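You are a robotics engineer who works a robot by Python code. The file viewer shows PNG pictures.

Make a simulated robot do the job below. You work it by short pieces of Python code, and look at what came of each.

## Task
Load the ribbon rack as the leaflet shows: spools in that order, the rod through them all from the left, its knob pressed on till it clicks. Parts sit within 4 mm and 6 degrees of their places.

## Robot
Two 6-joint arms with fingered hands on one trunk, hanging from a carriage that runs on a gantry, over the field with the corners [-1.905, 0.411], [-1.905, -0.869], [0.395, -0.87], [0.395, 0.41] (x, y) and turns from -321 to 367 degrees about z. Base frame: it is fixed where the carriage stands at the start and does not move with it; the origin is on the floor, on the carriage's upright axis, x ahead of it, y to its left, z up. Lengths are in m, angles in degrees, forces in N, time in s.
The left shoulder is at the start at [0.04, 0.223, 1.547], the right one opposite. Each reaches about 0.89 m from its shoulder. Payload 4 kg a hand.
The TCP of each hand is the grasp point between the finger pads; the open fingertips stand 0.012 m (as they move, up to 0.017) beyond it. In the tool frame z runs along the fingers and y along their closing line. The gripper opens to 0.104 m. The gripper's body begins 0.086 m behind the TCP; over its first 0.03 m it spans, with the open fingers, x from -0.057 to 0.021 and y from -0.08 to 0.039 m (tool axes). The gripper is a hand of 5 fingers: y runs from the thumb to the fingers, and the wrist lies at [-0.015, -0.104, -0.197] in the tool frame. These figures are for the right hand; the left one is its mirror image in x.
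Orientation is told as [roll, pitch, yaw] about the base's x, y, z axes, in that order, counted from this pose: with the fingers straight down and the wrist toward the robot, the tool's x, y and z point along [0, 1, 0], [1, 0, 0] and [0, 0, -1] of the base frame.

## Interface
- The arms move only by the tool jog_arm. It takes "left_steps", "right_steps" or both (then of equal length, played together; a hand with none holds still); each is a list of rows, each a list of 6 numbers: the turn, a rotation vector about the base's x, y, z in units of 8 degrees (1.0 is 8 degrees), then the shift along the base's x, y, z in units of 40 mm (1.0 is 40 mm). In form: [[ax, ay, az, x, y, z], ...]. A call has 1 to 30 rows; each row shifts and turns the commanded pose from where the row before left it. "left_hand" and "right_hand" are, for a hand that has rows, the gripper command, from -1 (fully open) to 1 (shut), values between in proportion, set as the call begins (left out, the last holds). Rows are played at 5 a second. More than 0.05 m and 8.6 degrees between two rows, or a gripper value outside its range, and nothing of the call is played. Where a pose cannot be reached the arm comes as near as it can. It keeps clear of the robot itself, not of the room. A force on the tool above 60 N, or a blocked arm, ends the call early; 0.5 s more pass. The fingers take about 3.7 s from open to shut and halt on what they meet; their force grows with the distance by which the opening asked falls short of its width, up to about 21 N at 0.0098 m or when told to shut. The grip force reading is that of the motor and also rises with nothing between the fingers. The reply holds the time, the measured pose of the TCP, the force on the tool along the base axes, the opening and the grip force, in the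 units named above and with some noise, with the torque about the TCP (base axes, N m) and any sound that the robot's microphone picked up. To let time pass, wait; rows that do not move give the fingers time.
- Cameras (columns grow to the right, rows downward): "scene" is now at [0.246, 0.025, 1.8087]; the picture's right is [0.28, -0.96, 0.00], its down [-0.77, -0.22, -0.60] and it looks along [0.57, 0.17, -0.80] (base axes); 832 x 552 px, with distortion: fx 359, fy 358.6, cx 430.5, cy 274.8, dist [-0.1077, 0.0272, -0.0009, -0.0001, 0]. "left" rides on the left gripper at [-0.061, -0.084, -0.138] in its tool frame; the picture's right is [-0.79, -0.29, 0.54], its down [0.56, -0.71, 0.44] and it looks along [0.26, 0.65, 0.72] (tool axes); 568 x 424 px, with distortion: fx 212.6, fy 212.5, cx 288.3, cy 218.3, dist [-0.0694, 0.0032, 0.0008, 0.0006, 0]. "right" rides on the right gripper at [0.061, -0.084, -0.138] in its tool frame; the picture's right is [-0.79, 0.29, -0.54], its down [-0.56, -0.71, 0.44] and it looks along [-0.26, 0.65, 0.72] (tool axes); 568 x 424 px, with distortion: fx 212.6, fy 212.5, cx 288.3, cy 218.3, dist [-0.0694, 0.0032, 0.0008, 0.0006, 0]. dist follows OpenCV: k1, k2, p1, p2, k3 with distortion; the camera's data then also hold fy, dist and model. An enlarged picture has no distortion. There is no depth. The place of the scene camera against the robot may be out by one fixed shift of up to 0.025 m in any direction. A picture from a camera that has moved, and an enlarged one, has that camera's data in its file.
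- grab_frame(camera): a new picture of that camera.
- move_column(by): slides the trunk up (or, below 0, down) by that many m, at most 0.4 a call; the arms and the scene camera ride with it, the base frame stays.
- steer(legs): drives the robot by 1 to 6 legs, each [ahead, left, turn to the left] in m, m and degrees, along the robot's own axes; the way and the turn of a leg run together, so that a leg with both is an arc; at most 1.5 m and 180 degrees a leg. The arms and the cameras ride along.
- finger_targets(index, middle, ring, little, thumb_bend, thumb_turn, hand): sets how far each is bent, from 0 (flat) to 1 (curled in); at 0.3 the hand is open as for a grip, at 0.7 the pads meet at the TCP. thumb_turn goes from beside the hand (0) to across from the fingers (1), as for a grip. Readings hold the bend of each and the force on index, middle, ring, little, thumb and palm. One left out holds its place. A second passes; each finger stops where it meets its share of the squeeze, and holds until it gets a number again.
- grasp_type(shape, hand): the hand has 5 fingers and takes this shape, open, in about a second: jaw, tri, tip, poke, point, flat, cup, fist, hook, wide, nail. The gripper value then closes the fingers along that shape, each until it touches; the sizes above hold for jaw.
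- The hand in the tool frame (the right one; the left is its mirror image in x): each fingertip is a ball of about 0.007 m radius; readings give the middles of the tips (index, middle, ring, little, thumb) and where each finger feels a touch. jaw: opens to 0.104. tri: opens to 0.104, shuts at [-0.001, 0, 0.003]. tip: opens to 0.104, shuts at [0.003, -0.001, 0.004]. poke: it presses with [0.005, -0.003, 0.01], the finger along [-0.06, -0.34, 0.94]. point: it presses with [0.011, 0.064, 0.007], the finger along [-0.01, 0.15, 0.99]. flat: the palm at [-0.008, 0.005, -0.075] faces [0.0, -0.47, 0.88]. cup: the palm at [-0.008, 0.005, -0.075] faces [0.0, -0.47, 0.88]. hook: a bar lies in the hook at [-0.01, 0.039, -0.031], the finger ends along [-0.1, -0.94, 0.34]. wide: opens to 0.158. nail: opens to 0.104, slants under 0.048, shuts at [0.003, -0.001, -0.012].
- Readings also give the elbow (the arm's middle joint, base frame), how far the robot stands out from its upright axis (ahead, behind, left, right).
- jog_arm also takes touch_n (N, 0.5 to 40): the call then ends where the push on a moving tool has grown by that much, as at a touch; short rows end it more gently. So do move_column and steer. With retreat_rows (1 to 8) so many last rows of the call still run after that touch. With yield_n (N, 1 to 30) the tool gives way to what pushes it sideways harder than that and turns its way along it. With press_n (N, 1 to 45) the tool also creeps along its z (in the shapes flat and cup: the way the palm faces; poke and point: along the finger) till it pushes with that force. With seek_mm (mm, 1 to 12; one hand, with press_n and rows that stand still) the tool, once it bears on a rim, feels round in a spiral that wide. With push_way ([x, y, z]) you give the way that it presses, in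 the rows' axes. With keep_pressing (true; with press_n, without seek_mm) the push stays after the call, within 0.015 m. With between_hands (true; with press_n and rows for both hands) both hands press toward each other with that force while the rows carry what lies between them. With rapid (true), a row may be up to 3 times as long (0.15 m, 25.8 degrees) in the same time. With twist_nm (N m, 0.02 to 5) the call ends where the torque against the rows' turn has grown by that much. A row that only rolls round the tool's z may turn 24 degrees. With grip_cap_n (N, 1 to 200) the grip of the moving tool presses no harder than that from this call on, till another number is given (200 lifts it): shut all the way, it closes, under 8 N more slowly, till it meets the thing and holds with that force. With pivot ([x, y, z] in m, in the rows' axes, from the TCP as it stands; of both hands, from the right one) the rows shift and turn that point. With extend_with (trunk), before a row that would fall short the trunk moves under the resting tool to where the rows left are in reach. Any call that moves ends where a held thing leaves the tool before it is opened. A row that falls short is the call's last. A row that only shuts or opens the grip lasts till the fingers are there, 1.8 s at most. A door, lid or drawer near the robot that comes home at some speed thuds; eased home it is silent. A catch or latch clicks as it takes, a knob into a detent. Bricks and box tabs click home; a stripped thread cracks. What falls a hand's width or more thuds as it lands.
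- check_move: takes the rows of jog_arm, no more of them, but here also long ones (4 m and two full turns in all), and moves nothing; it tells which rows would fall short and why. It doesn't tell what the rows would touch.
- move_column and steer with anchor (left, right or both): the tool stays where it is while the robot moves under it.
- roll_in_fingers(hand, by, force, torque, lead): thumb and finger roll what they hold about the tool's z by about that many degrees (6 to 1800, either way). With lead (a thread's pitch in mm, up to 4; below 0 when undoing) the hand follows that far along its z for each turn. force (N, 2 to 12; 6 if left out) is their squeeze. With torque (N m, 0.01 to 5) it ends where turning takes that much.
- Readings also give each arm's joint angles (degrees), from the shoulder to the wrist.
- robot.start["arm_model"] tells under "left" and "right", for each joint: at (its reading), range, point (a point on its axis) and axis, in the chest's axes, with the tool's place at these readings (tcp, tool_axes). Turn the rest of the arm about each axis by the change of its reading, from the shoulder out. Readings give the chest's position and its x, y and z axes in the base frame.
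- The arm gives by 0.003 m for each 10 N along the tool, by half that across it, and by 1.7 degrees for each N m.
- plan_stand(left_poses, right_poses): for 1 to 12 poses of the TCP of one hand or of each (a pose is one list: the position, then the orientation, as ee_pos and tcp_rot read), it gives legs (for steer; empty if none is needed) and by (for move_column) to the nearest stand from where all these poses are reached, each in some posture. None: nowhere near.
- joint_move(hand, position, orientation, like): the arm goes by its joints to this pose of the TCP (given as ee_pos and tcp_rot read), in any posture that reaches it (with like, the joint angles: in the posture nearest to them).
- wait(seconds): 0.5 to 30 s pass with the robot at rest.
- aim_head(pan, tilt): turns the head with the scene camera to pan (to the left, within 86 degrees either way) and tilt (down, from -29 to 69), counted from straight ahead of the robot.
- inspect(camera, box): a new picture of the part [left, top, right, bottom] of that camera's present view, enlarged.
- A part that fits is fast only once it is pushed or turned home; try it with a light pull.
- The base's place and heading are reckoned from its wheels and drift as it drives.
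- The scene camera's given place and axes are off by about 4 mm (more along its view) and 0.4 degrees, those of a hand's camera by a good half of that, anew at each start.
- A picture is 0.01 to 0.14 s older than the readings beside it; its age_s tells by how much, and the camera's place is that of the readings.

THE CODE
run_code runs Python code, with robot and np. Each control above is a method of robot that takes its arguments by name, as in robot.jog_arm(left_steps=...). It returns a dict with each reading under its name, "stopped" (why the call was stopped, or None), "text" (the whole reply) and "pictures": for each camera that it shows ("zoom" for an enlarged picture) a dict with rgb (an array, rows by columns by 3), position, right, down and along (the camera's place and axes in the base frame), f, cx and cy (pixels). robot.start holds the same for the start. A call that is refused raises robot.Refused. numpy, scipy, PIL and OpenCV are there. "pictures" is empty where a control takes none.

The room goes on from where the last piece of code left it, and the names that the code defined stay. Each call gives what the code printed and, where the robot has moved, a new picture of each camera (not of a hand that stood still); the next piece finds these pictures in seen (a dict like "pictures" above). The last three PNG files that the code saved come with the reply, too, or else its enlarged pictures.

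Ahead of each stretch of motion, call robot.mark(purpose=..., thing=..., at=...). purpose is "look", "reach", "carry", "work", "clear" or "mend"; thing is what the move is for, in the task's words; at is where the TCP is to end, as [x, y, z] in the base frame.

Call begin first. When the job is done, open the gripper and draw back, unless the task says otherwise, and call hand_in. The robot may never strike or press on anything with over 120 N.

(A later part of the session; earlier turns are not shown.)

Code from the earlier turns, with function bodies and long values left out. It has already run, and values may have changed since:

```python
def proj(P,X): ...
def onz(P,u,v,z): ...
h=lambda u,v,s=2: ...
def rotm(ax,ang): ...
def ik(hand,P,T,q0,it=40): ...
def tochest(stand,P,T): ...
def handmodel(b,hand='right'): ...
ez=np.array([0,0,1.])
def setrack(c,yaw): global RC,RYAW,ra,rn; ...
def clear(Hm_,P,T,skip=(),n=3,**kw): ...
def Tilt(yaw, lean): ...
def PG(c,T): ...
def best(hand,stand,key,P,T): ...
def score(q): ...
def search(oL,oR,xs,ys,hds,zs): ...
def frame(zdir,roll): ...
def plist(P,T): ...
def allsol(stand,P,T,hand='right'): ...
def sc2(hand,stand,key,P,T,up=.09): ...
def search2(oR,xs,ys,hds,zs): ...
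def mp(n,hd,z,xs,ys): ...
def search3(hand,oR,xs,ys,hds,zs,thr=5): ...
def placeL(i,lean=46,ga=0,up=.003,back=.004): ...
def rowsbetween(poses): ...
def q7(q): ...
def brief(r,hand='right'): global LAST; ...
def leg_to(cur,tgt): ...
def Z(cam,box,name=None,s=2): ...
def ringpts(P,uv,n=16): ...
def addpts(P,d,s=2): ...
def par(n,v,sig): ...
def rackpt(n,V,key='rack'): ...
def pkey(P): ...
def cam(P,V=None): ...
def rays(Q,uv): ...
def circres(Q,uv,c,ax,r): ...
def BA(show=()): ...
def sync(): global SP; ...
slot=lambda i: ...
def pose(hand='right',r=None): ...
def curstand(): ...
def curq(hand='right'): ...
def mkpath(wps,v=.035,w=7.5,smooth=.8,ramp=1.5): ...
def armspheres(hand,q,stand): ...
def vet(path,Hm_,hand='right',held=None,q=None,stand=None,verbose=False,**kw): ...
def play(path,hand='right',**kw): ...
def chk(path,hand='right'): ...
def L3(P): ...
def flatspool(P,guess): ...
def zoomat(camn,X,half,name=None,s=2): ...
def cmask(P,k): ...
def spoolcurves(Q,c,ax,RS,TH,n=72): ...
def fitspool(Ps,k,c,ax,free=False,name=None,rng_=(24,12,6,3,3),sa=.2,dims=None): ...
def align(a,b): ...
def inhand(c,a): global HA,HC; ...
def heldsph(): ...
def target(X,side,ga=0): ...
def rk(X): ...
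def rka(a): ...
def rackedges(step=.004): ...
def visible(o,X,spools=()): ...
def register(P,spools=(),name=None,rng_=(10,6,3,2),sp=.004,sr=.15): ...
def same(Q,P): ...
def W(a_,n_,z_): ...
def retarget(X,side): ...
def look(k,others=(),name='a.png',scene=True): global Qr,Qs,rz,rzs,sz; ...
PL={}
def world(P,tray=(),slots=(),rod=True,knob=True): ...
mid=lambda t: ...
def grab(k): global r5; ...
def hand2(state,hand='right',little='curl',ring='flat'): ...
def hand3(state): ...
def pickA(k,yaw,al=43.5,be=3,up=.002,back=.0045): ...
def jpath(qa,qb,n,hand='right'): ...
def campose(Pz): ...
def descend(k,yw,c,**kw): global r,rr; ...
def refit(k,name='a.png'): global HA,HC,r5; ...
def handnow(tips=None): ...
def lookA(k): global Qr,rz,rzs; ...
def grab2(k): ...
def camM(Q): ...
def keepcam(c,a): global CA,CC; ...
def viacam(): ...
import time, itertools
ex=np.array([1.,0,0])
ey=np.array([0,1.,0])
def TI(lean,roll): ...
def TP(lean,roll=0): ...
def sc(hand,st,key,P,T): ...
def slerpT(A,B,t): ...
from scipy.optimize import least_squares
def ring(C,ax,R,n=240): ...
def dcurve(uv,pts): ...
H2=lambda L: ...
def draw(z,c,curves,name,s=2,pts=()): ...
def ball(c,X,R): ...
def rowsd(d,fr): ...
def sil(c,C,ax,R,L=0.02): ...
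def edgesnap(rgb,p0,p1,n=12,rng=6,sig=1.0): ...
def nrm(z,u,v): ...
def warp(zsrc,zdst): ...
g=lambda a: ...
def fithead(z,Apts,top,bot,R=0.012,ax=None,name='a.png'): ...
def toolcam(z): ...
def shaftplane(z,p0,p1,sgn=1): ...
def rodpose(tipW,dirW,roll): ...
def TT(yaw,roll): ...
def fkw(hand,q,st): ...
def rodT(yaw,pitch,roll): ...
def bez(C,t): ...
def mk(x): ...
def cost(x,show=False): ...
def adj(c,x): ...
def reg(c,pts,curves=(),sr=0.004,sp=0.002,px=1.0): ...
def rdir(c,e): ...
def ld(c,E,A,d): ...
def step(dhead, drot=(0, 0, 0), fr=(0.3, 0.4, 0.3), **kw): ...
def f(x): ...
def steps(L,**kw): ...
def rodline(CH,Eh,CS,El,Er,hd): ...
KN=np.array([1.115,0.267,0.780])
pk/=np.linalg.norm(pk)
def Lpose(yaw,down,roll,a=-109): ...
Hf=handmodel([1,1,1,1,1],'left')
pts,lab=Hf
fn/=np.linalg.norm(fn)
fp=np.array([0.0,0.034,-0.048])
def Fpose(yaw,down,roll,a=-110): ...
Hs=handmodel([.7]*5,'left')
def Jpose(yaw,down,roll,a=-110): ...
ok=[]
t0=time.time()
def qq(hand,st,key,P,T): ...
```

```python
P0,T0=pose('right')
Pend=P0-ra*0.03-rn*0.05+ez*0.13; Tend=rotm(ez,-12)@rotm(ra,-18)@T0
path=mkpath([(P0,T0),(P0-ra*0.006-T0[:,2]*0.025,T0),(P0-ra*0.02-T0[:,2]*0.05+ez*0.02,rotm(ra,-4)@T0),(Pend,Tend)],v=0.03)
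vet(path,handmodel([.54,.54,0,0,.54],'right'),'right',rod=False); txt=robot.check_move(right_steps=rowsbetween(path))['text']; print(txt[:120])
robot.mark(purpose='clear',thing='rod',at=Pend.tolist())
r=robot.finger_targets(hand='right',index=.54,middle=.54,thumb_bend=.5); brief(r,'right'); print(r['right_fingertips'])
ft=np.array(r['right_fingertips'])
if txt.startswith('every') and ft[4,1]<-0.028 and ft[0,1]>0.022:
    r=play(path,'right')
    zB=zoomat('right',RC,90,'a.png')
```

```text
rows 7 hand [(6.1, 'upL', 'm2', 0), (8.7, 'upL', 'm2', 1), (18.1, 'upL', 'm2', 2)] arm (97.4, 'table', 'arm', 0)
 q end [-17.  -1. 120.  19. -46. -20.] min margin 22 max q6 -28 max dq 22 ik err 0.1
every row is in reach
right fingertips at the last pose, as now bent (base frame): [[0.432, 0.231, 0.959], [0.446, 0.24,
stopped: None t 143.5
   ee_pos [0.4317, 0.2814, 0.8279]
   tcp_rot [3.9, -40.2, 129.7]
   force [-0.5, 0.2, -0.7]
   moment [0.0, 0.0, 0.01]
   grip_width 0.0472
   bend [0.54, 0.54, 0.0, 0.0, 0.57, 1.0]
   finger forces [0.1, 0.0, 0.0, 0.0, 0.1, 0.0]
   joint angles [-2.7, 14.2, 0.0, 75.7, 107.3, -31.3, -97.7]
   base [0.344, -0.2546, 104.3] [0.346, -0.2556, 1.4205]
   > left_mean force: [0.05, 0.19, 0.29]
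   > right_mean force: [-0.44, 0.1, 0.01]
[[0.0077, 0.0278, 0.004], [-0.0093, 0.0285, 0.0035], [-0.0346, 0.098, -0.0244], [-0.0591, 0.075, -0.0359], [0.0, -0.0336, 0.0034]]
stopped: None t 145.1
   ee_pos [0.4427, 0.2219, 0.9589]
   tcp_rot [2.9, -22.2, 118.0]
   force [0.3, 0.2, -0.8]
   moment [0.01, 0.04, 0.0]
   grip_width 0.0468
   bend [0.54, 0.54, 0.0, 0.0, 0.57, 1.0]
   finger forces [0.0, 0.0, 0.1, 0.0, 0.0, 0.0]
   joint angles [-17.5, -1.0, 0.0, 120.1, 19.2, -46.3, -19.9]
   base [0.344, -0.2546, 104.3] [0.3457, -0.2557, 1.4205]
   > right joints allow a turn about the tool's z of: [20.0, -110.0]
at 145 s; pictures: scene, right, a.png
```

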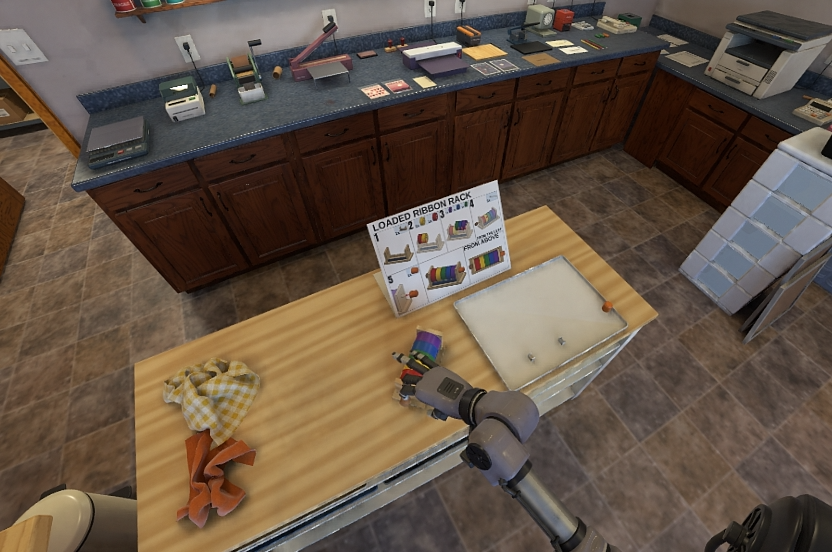

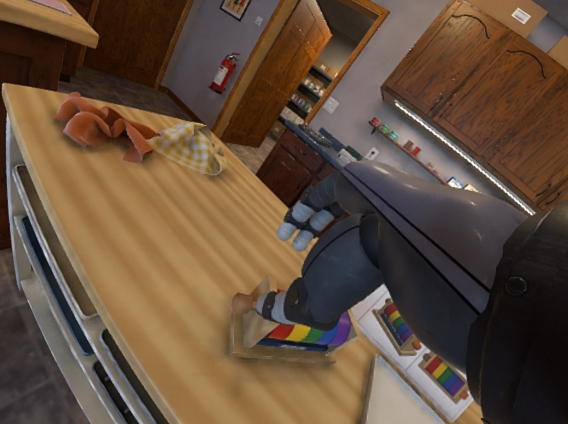

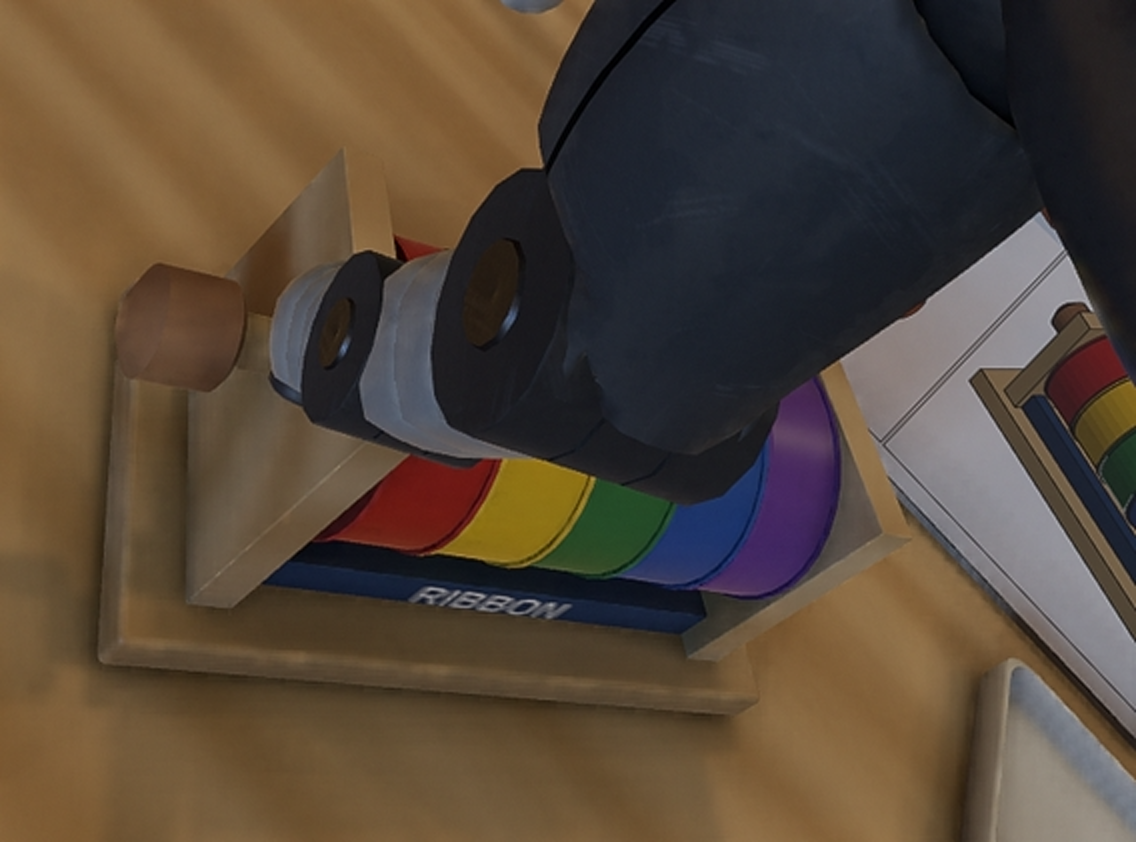

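```python
for st in [(0.38,-0.09,77,1.27),(0.38,-0.09,80,1.27),(0.38,-0.09,83,1.27),(0.38,-0.11,80,1.25),(0.38,-0.07,80,1.30)]:
    print(st,'L',[qq('left',st,'lb',*Jpose(-3,32,0,a)) for a in (-150,-108)],'pick',[qq('right',st,'kp',KN+ez*dz,Tilt(78,50)) for dz in (0,0.05)],'press',[qq('right',st,'kq',W(a,0,0),TI(-40,8)) for a in (140,100)])
cur=np.array(LAST['robot x, y, heading']); print(leg_to(cur,np.array([0.38,-0.09,80.7])))
print(LAST['stands out'])
```

```text
(0.38, -0.09, 77, 1.27) L [[-35, 1, 117, 109, -38, -109], [-30, -6, 115, 99, -40, -104]] pick [[9, 27, 63, -28, -33, 5], [7, 31, 74, -19, -42, -1]] press [None, [40, 0, 50, 59, -94, -43]]
(0.38, -0.09, 80, 1.27) L [[-34, -2, 117, 104, -42, -106], [-28, -9, 114, 95, -44, -102]] pick [[5, 31, 65, -26, -34, 10], [2, 35, 77, -18, -43, 4]] press [[51, 5, 30, 62, -90, -52], [37, 4, 57, 62, -94, -40]]
(0.38, -0.09, 83, 1.27) L [[-32, -5, 116, 99, -46, -104], [-27, -11, 113, 91, -48, -101]] pick [[0, 35, 67, -26, -36, 16], [-4, 40, 79, -17, -44, 11]] press [[44, 9, 43, 65, -92, -46], [33, 7, 62, 65, -94, -38]]
(0.38, -0.11, 80, 1.25) L [[-32, -3, 120, 97, -41, -99], [-26, -10, 117, 89, -44, -95]] pick [[8, 31, 66, -24, -37, 5], [6, 34, 77, -16, -46, 0]] press [None, [41, 3, 53, 61, -94, -40]]
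(0.38, -0.07, 80, 1.3) L [[-34, -1, 110, 112, -44, -116], [-29, -7, 108, 103, -44, -112]] pick [[3, 31, 60, -33, -29, 18], [-1, 35, 74, -22, -38, 10]] press [[47, 6, 32, 62, -89, -54], [33, 4, 57, 62, -93, -43]]
[0.1640301371394488, -0.04345200532457752, -23.599999999999994]
[0.536, 0.131, 0.57, 0.327]
at 145 s; pictures: none, as the robot has not moved
```

```python
for st in [(0.383,-0.06,77,1.28),(0.383,-0.06,80,1.28)]:
    print(st,'L',[qq('left',st,'lb',*Jpose(-6,32,0,a)) for a in (-150,-108)],'pick',[qq('right',st,'kp',KN+ez*dz,Tilt(78,50)) for dz in (0,0.05)],'press',[qq('right',st,'kq',W(a,0,0),TI(-40,8)) for a in (135,100)])
robot.mark(purpose='reach',thing='knob',at=KN.tolist())
r=robot.steer(legs=[leg_to(cur,np.array([0.381,-0.062,79.7]))]); brief(r,'right'); STAND=2
print(curstand(),LAST['left_ee_pos'],LAST['left_tcp_rot'])
```

```text
(0.383, -0.06, 77, 1.28) L [[-37, 3, 116, 114, -41, -114], [-32, -4, 114, 103, -43, -108]] pick [[4, 29, 66, -28, -33, 9], [1, 33, 78, -19, -42, 3]] press [[42, 3, 46, 60, -94, -46], [33, 1, 62, 60, -96, -40]]
(0.383, -0.06, 80, 1.28) L [[-36, 0, 116, 108, -45, -110], [-31, -6, 113, 99, -47, -106]] pick [[-1, 33, 68, -28, -34, 15], [-4, 38, 80, -19, -42, 10]] press [[37, 6, 53, 63, -94, -43], [30, 4, 67, 63, -95, -38]]
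stopped: None t 147.1
   ee_pos [0.6753, 0.3282, 0.9585]
   tcp_rot [2.8, -22.1, 93.2]
   force [0.0, -0.1, 0.3]
   moment [0.0, 0.01, 0.04]
   grip_width 0.0468
   bend [0.54, 0.54, 0.0, 0.0, 0.57, 1.0]
   finger forces [0.0, 0.1, 0.0, 0.1, 0.0, 0.1]
   joint angles [-17.4, -1.0, 0.0, 120.0, 19.3, -46.3, -20.1]
   base [0.3847, -0.0652, 79.5] [0.3854, -0.064, 1.42]
(0.3854, -0.064, np.float64(79.43173358481118), 1.42) [0.0551, 0.3562, 0.9818] [-0.1, -0.1, 79.4]
at 147 s; pictures: scene, right, left
```

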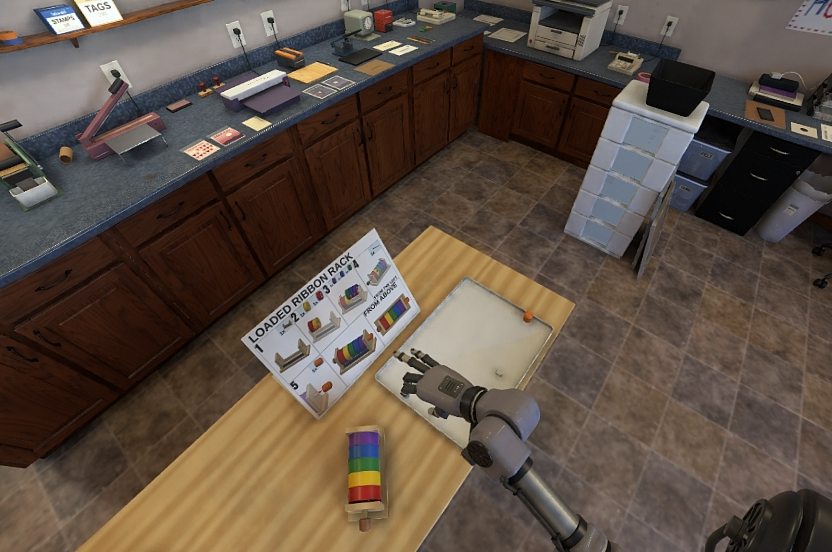

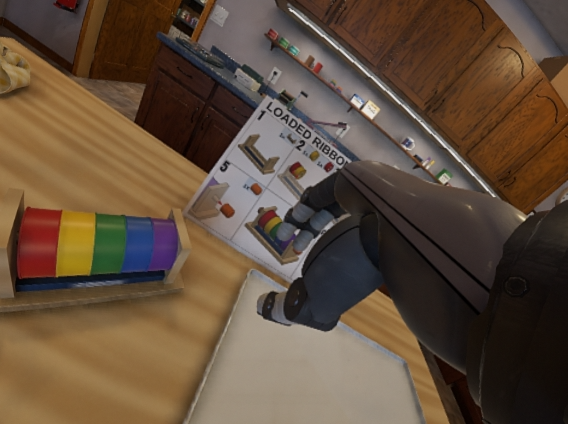

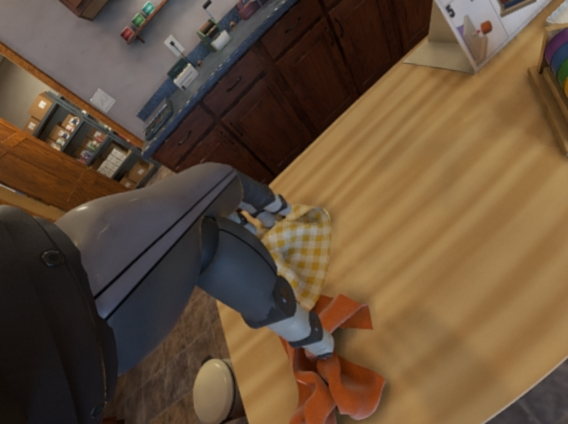

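```python
try:
    zs=zoomat('scene',W(-5,0,0),62,'a.png')
except Exception as e:
    print(e); STAND=1; zs=zoomat('scene',W(-5,0,0),62,'a.png')
zk=zoomat('scene',KN,22,'b.png')
zl=Z('scene',[295,372,345,412],'c.png')
```

```text
at 147 s; pictures: a.png, b.png, c.png
```

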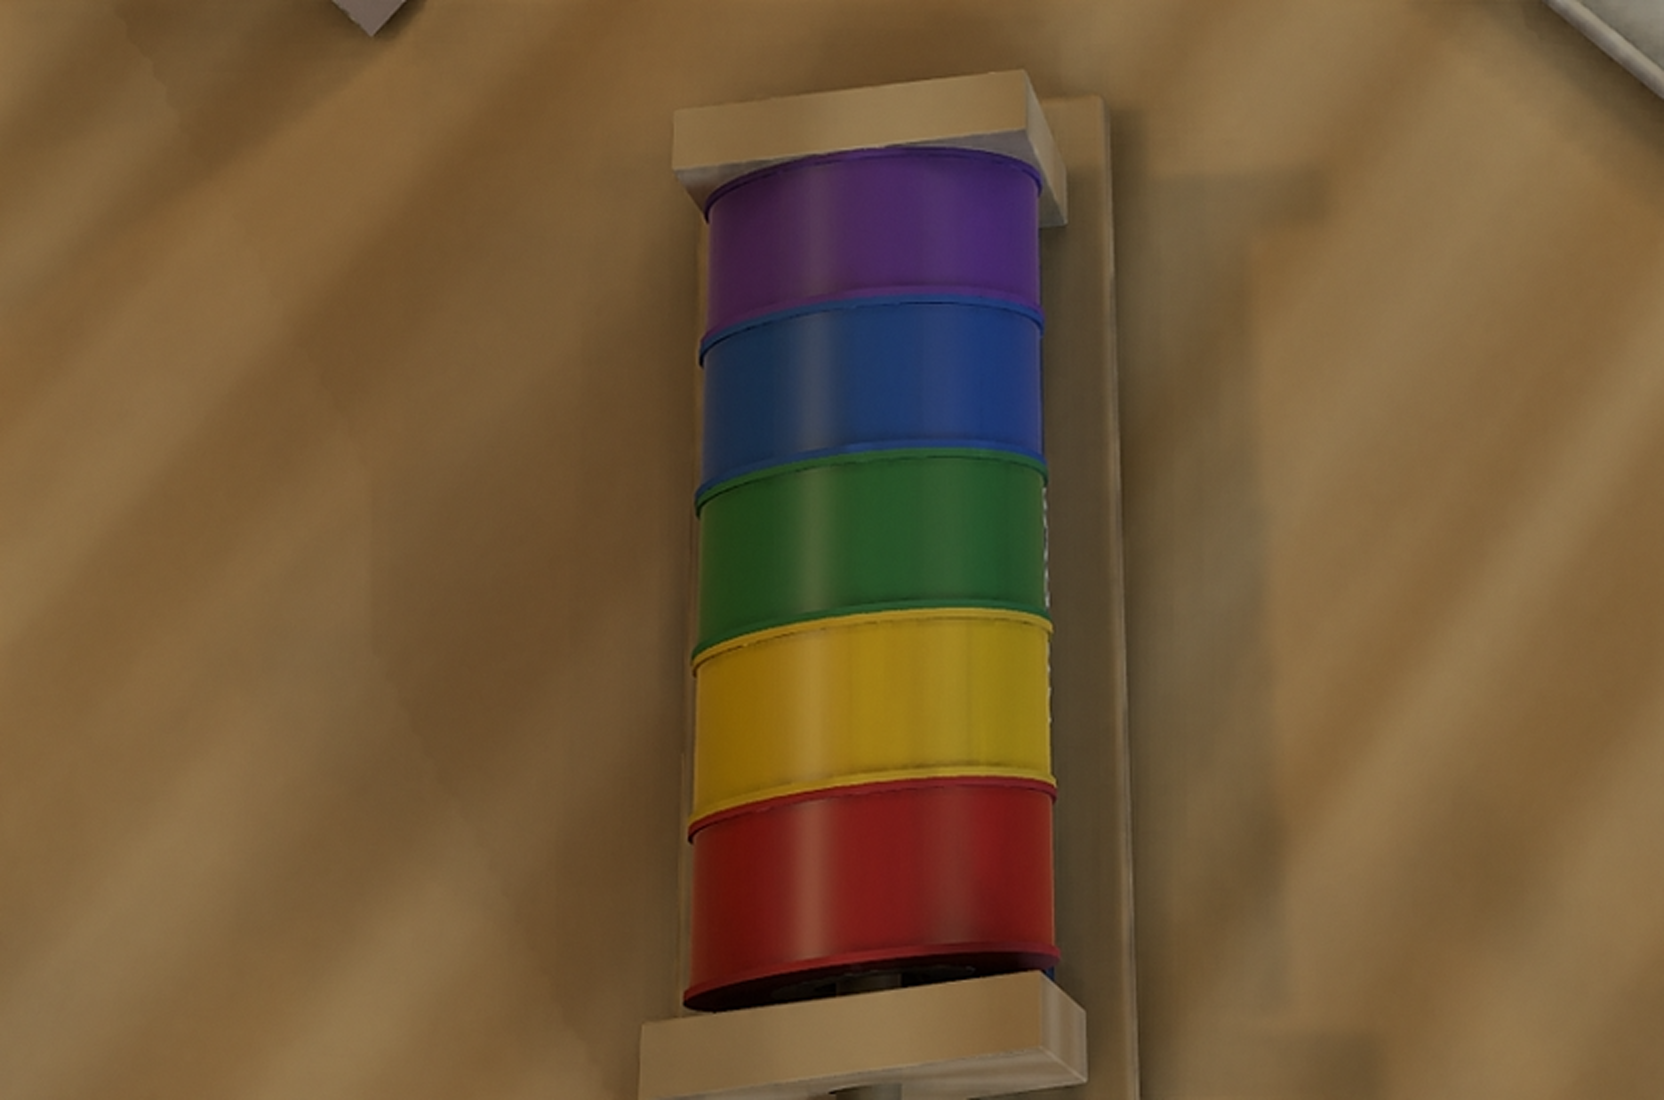

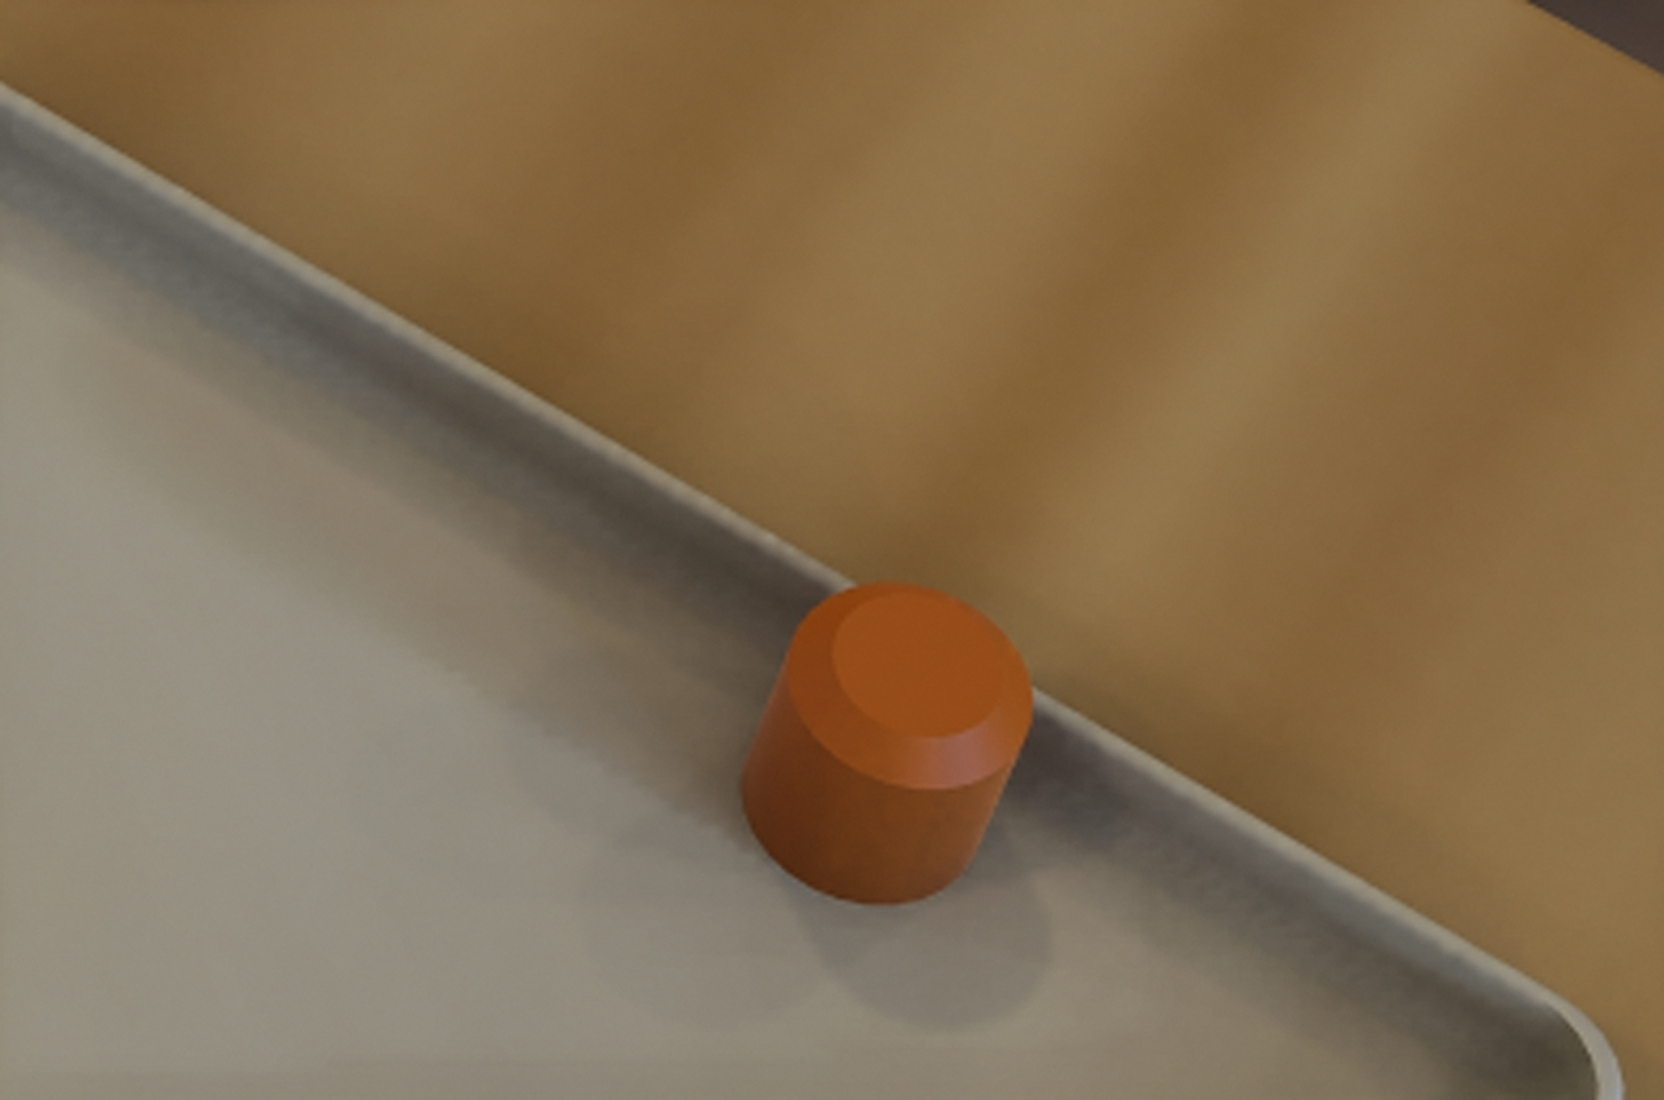

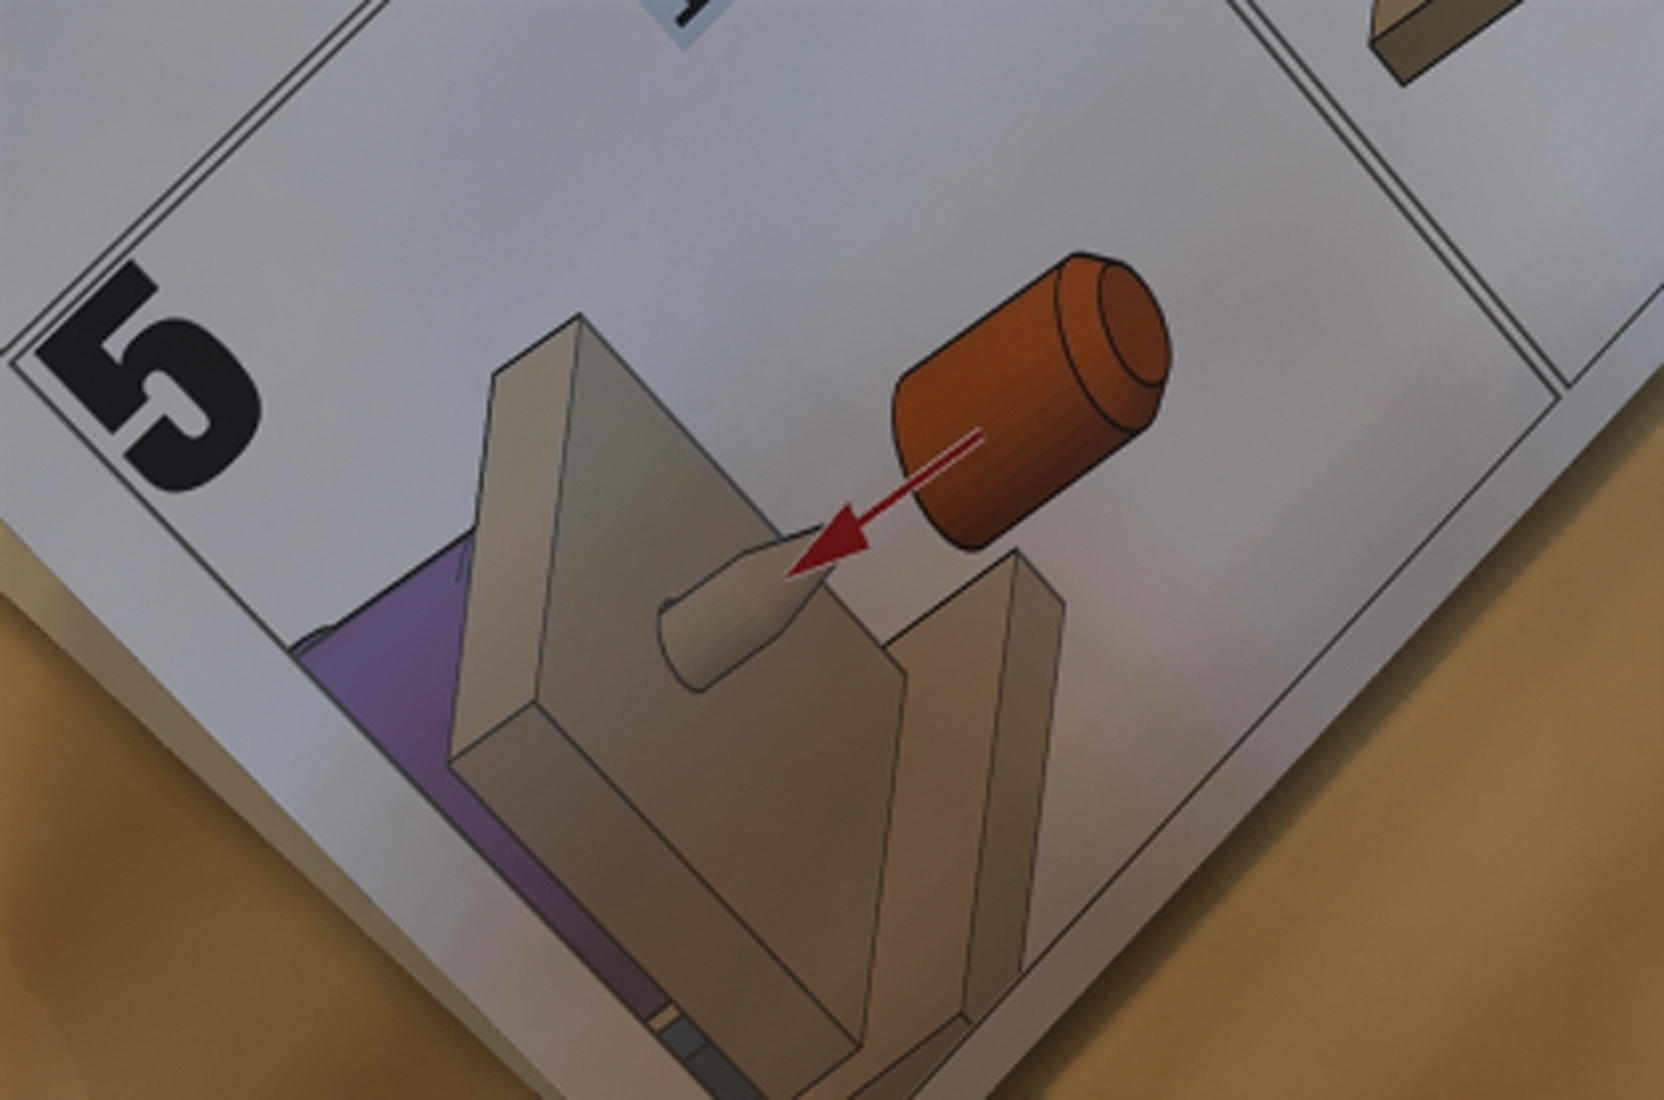

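```python
cs=cam(zs)
obs=[((84.3,35.8),(674,109)),((84.3,-35.8),(1025,70)),((72.7,35.8),(672,170)),((72.7,-35.8),(1026,129)),((-72.7,35.8),(642,1024)),((-72.7,-35.8),(1040,970)),((-84.3,-35.8),(1042,1044))]
for (a_,n_),uv in obs: print((a_,n_),rk(onz(cs,*h(*uv,2),RC[2]+0.0292)))
print('leaflet',onz(cs,*h(372,38,2),0.763))
ck=cam(zk)
s=least_squares(lambda x:np.r_[dcurve(proj(ck,ring(np.array([x[0],x[1],0.7645]),ez,x[2])),H2([(743,790),(760,842),(810,888),(880,905),(940,890),(970,858)])),dcurve(proj(ck,ring(np.array([x[0],x[1],0.7645+x[3]]),ez,x[2])),H2([(785,670),(803,725),(860,775),(935,790),(1000,770),(1033,705),(985,615),(885,582),(815,605)])),dcurve(proj(ck,ring(np.array([x[0],x[1],0.7645+x[4]]),ez,x[5])),H2([(833,655),(860,710),(930,737),(1003,680),(970,612),(900,592)]))],[1.11,0.26,0.013,0.024,0.028,0.009],x_scale=1e-3); print(s.x,s.fun.max())
zl=Z('scene',[368,288,420,340],'c.png')
```

```text
(84.3, 35.8) [87.9 35.8 29.2]
(84.3, -35.8) [ 88.1 -36.   29.2]
(72.7, 35.8) [76.  35.7 29.2]
(72.7, -35.8) [ 76.5 -36.1  29.2]
(-72.7, 35.8) [-69.5  34.4  29.2]
(-72.7, -35.8) [-68.7 -37.1  29.2]
(-84.3, -35.8) [-79.9 -37.4  29.2]
leaflet [0.5238 0.5393 0.763 ]
[1.1172 0.2673 0.0131 0.0235 0.028  0.0091] 1.3772814208482076
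at 147 s; pictures: c.png
```

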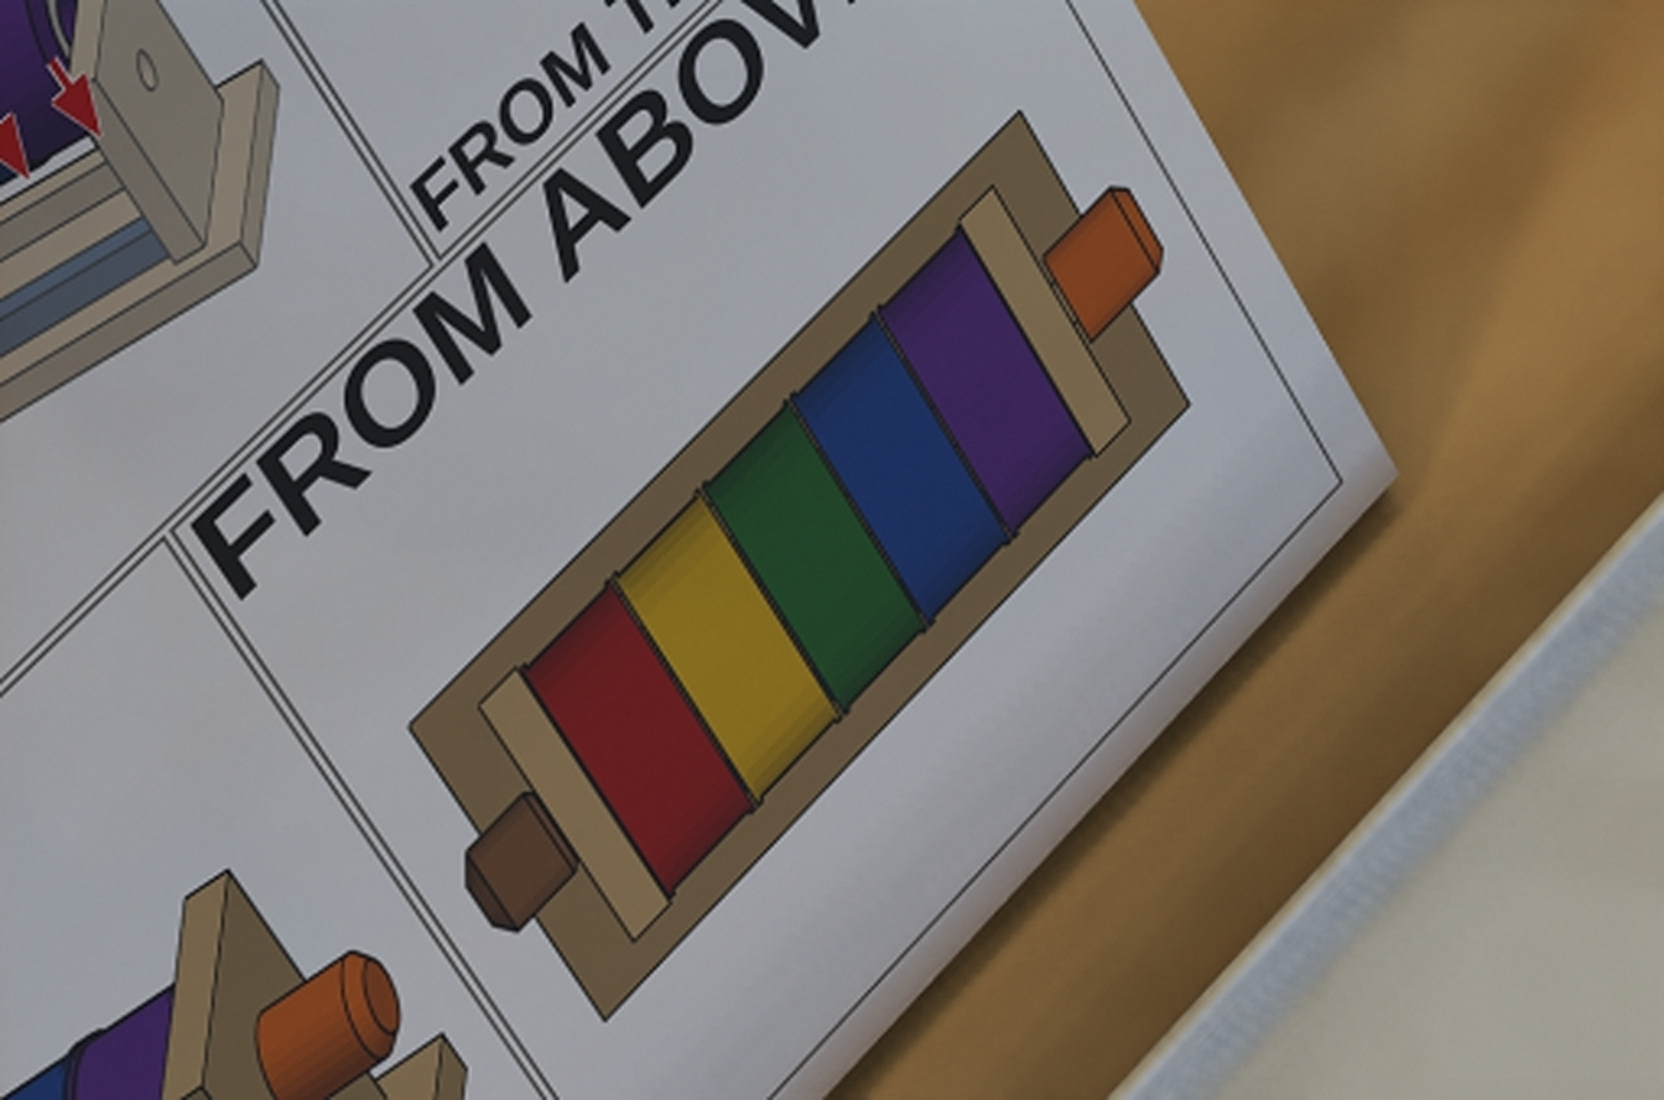

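```python
RC_old=RC.copy(); RC=W(3.7,-0.75,0); RYAW=44.1
ra=rotm(ez,RYAW)@ex; rn=rotm(ez,RYAW)@ey
for k,a_ in zip(['red','yellow','green','blue','purple'],(-53.5,-25.5,2.5,30.5,58.5)): PL[k]=W(a_,0,-6.6)
zh=zoomat('scene',W(-105,0,0),20,'a.png')
KN=np.array([1.117,0.2673,0.780]); gk=np.array([-0.0015,0,0.0035])
TK=Tilt(78,50); PK=KN-TK@gk
DZ=0.14
P0,T0=pose('right'); Pl,Tl=pose('left')
PLp,TL=Jpose(-6,32,0,-145)
st=curstand()
pr=mkpath([(P0,T0),(np.array([0.92,0.29,0.985]),slerpT(T0,TK,0.55)),(PK+ez*(DZ+0.045),TK)],v=0.035,w=7)
pl=mkpath([(Pl,Tl),(np.array([0.24,0.30,0.985]),slerpT(Tl,TL,0.5)),(PLp+ez*DZ,TL)],v=0.035,w=7)
print(len(pr),len(pl))
for hand,p_ in (('right',pr),('left',pl)):
    q=curq(hand); Q=[]
    for P,T in p_:
        q,e=ik(hand,*tochest(st,P,T),q); Q.append(np.round(q).astype(int).tolist())
    print(hand,Q[::2],Q[-1],e); chk(p_,hand)
Hj=handmodel([.52]*5,'right')
print(clear(Hj,PK,TK,rod=False,knob=False,n=4),clear(Hs,PLp,TL,rod=False))
print(robot.check_move(left_steps=rowsbetween(pl+[(PLp+ez*DZ+ra*0.042,TL)]))['text'][:200])
```

```text
16 14
right [[-17, -1, 120, 19, -47, -20], [-17, 4, 120, 15, -48, -14], [-16, 13, 119, 9, -49, -6], [-16, 22, 117, 4, -50, 0], [-15, 29, 113, 0, -51, 5], [-13, 33, 105, -5, -50, 7], [-9, 35, 94, -11, -47, 7], [-3, 35, 81, -18, -43, 8]] [-2, 35, 79, -20, -42, 8] 3.033104093586682e-06
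every row is in reach
left [[-35, 51, 126, 19, -49, 38], [-36, 43, 129, 15, -46, 30], [-37, 27, 132, 17, -40, 11], [-39, 13, 134, 28, -34, -15], [-40, 6, 133, 52, -31, -45], [-39, 4, 127, 84, -32, -80], [-36, 0, 117, 105, -42, -106]] [-35, -1, 115, 107, -44, -110] 3.1788705791945866e-06
every row is in reach
[(-5.5, 'trayfloor', 'i2'), (-2.0, 'table', 'i2'), (0.1, 'rimF', 'm2'), (32.0, 'rimR', 'cam')] [(40.4, 'table', 'wrist'), (53.9, 'upL', 'r2'), (60.7, 'base', 'i2')]
every row is in reach
left fingertips at the last pose, as now bent (base frame): [[0.465, 0.292, 1.011], [0.453, 0.309, 1.012], [0.438, 0.323, 1.014], [0.409, 0.331, 1.02], [0.409, 0.261, 0.913]]
at 147 s; pictures: scene, a.png
```

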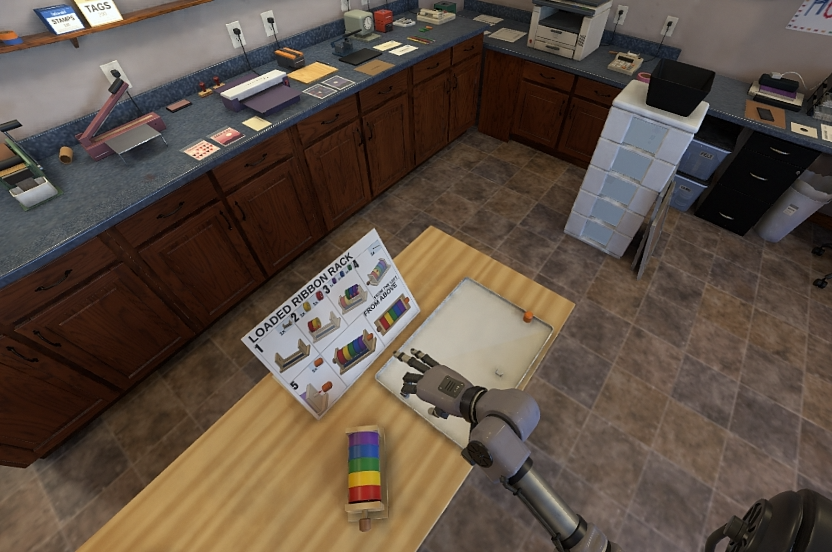

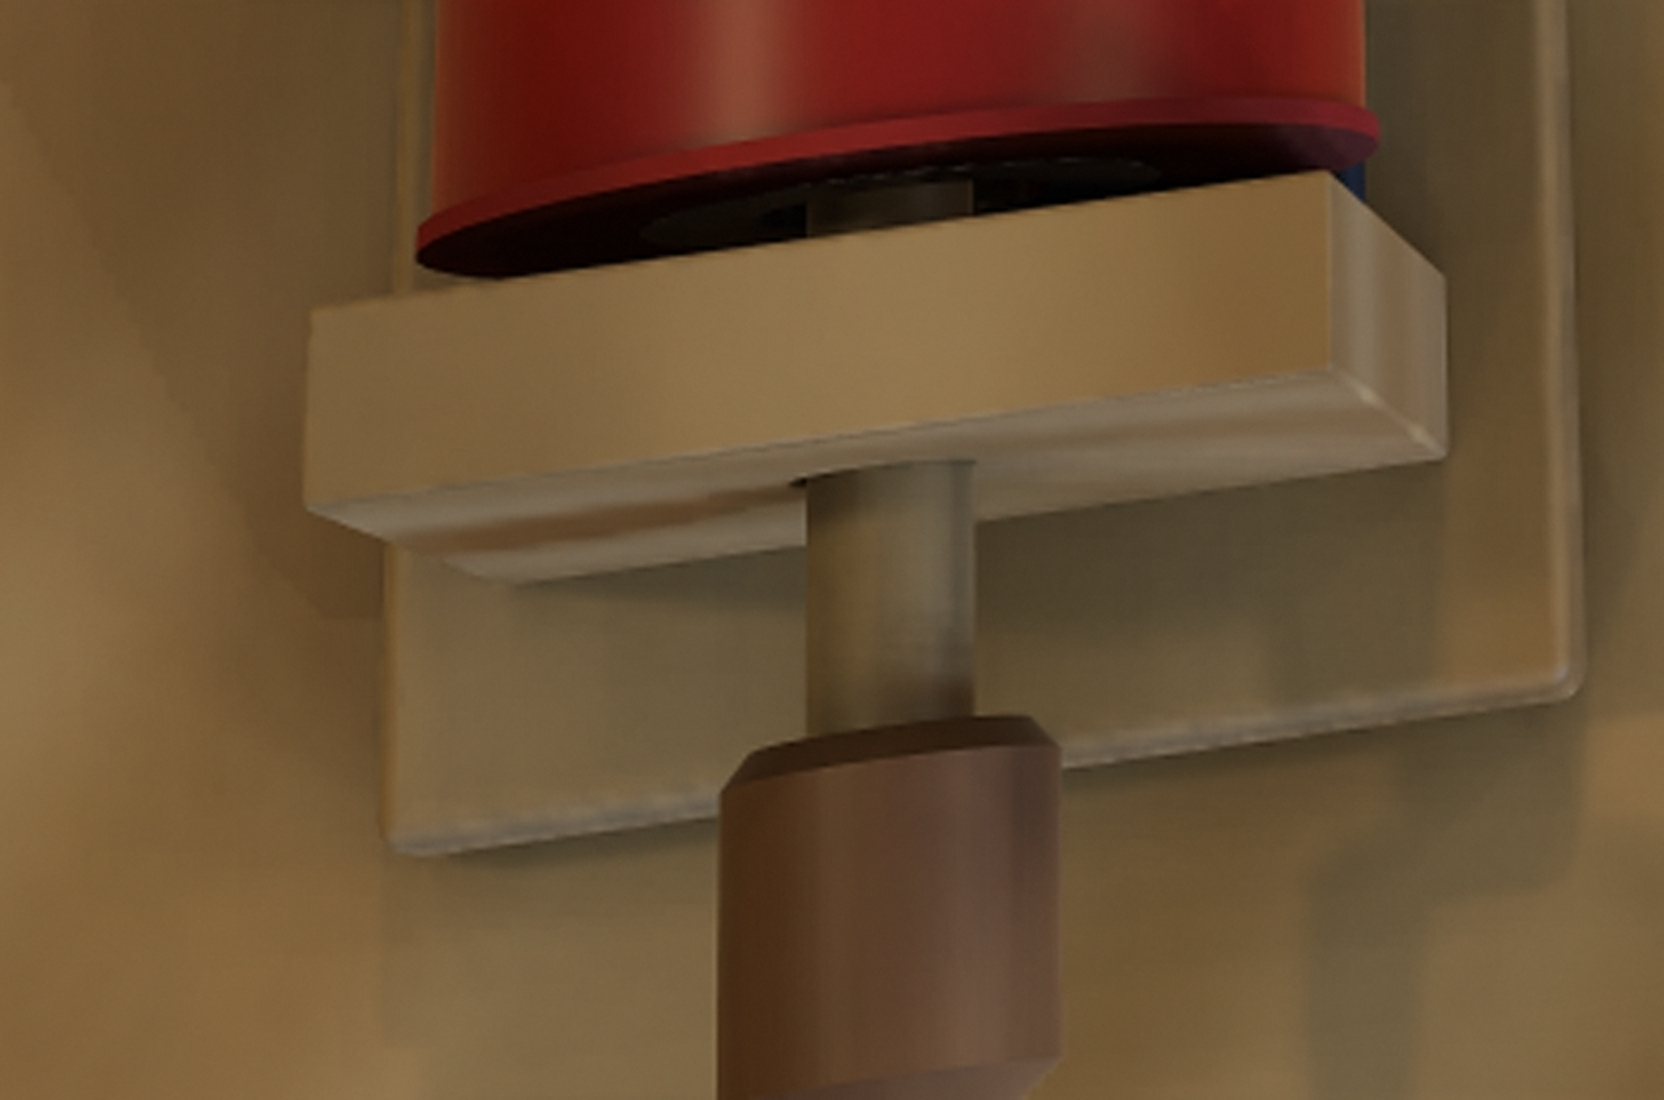

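```python
for w_ in np.arange(7,4,-0.1):
    pl=mkpath([(Pl,Tl),(np.array([0.24,0.30,0.985]),slerpT(Tl,TL,0.5)),(PLp+ez*DZ,TL)],v=0.005*w_,w=w_)
    if len(pl)>=len(pr): break
assert len(pl)==len(pr)
txt=robot.check_move(left_steps=rowsbetween(pl),right_steps=rowsbetween(pr))['text']; print(txt[:60]); assert txt.startswith('every')
robot.mark(purpose='reach',thing='knob',at=PK.tolist())
r=robot.jog_arm(left_steps=rowsbetween(pl),right_steps=rowsbetween(pr),left_hand=1,right_hand=0.1); brief(r,'right'); brief(r,'left')
if r['stopped'] is None and r['left_grip_width']<0.04:
    r=robot.move_column(by=-DZ); brief(r,'right'); brief(r,'left')
    print(r['right_fingertips'],r['left_fingertips'])
    zh=zoomat('scene',W(-115,0,0),35,'a.png')
    z1=zoomat('right',KN,45,'b.png')
    zl=zoomat('left',W(-120,0,0),60,'c.png')
```

```text
every row is in reach
left fingertips at the last pose, as n
stopped: None t 151.2
   ee_pos [1.1133, 0.2661, 0.9658]
   tcp_rot [-49.7, 0.1, 78.0]
   force [0.2, 0.0, 0.2]
   moment [-0.01, 0.02, 0.0]
   grip_width 0.0478
   bend [0.52, 0.52, 0.52, 0.52, 0.52, 1.0]
   finger forces [0.0, 0.0, 0.0, 0.0, 0.0, 0.0]
   joint angles [-2.6, 35.7, 0.0, 78.8, -19.3, -41.9, 8.2]
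   base [0.3848, -0.0648, 79.5] [0.3855, -0.0636, 1.42]
   > left joints allow a turn about the tool's z of: [90.0, -20.0]
   > right joints allow a turn about the tool's z of: [120.0, -130.0]
stopped: None t 151.2
   ee_pos [0.4012, 0.2474, 0.9614]
   tcp_rot [0.3, -58.2, 38.3]
   force [0.6, 0.6, 0.1]
   moment [-0.02, 0.01, -0.01]
   grip_width 0.0
   bend [0.7, 0.71, 0.71, 0.71, 0.71, 1.0]
   finger forces [0.0, 0.0, 0.0, 0.1, 0.0, 0.1]
   joint angles [-35.5, -0.9, 0.0, 114.5, 108.5, -44.3, -111.6]
   base [0.3848, -0.0648, 79.5] [0.3855, -0.0636, 1.42]
   > left joints allow a turn about the tool's z of: [90.0, -20.0]
   > right joints allow a turn about the tool's z of: [120.0, -130.0]
stopped: None t 153.5
   ee_pos [1.1127, 0.2654, 0.8274]
   tcp_rot [-49.7, 0.1, 78.0]
   force [0.9, 0.1, -0.4]
   moment [0.01, 0.03, 0.01]
   grip_width 0.0478
   bend [0.52, 0.52, 0.52, 0.52, 0.52, 1.0]
   finger forces [0.1, 0.1, 0.0, 0.0, 0.0, 0.1]
   joint angles [-2.6, 35.7, 0.0, 78.9, -19.3, -42.0, 8.1]
   base [0.3848, -0.0648, 79.5] [0.3859, -0.0632, 1.2815]
stopped: None t 153.5
   ee_pos [0.4034, 0.2487, 0.8221]
   tcp_rot [0.3, -58.2, 38.3]
   force [-0.2, 0.9, 0.1]
   moment [0.0, -0.01, -0.02]
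   grip_width 0.0
   bend [0.7, 0.71, 0.71, 0.71, 0.7, 1.0]
   finger forces [0.0, 0.0, 0.1, 0.0, 0.0, 0.0]
   joint angles [-35.5, -1.0, 0.0, 114.5, 108.4, -44.3, -111.6]
   base [0.3848, -0.0648, 79.5] [0.3859, -0.0632, 1.2815]
[[0.0078, 0.0299, 0.004], [-0.0103, 0.0318, 0.0041], [-0.029, 0.0303, 0.0], [-0.0502, 0.0319, -0.012], [0.0, -0.0305, 0.0035]] [[-0.0062, 0.0035, 0.0043], [0.0097, 0.0028, 0.0039], [0.0264, 0.0041, 0.0002], [0.0435, 0.0049, -0.0125], [0.0003, -0.0053, 0.003]]
at 153 s; pictures: scene, right, left, a.png, b.png, c.png
```

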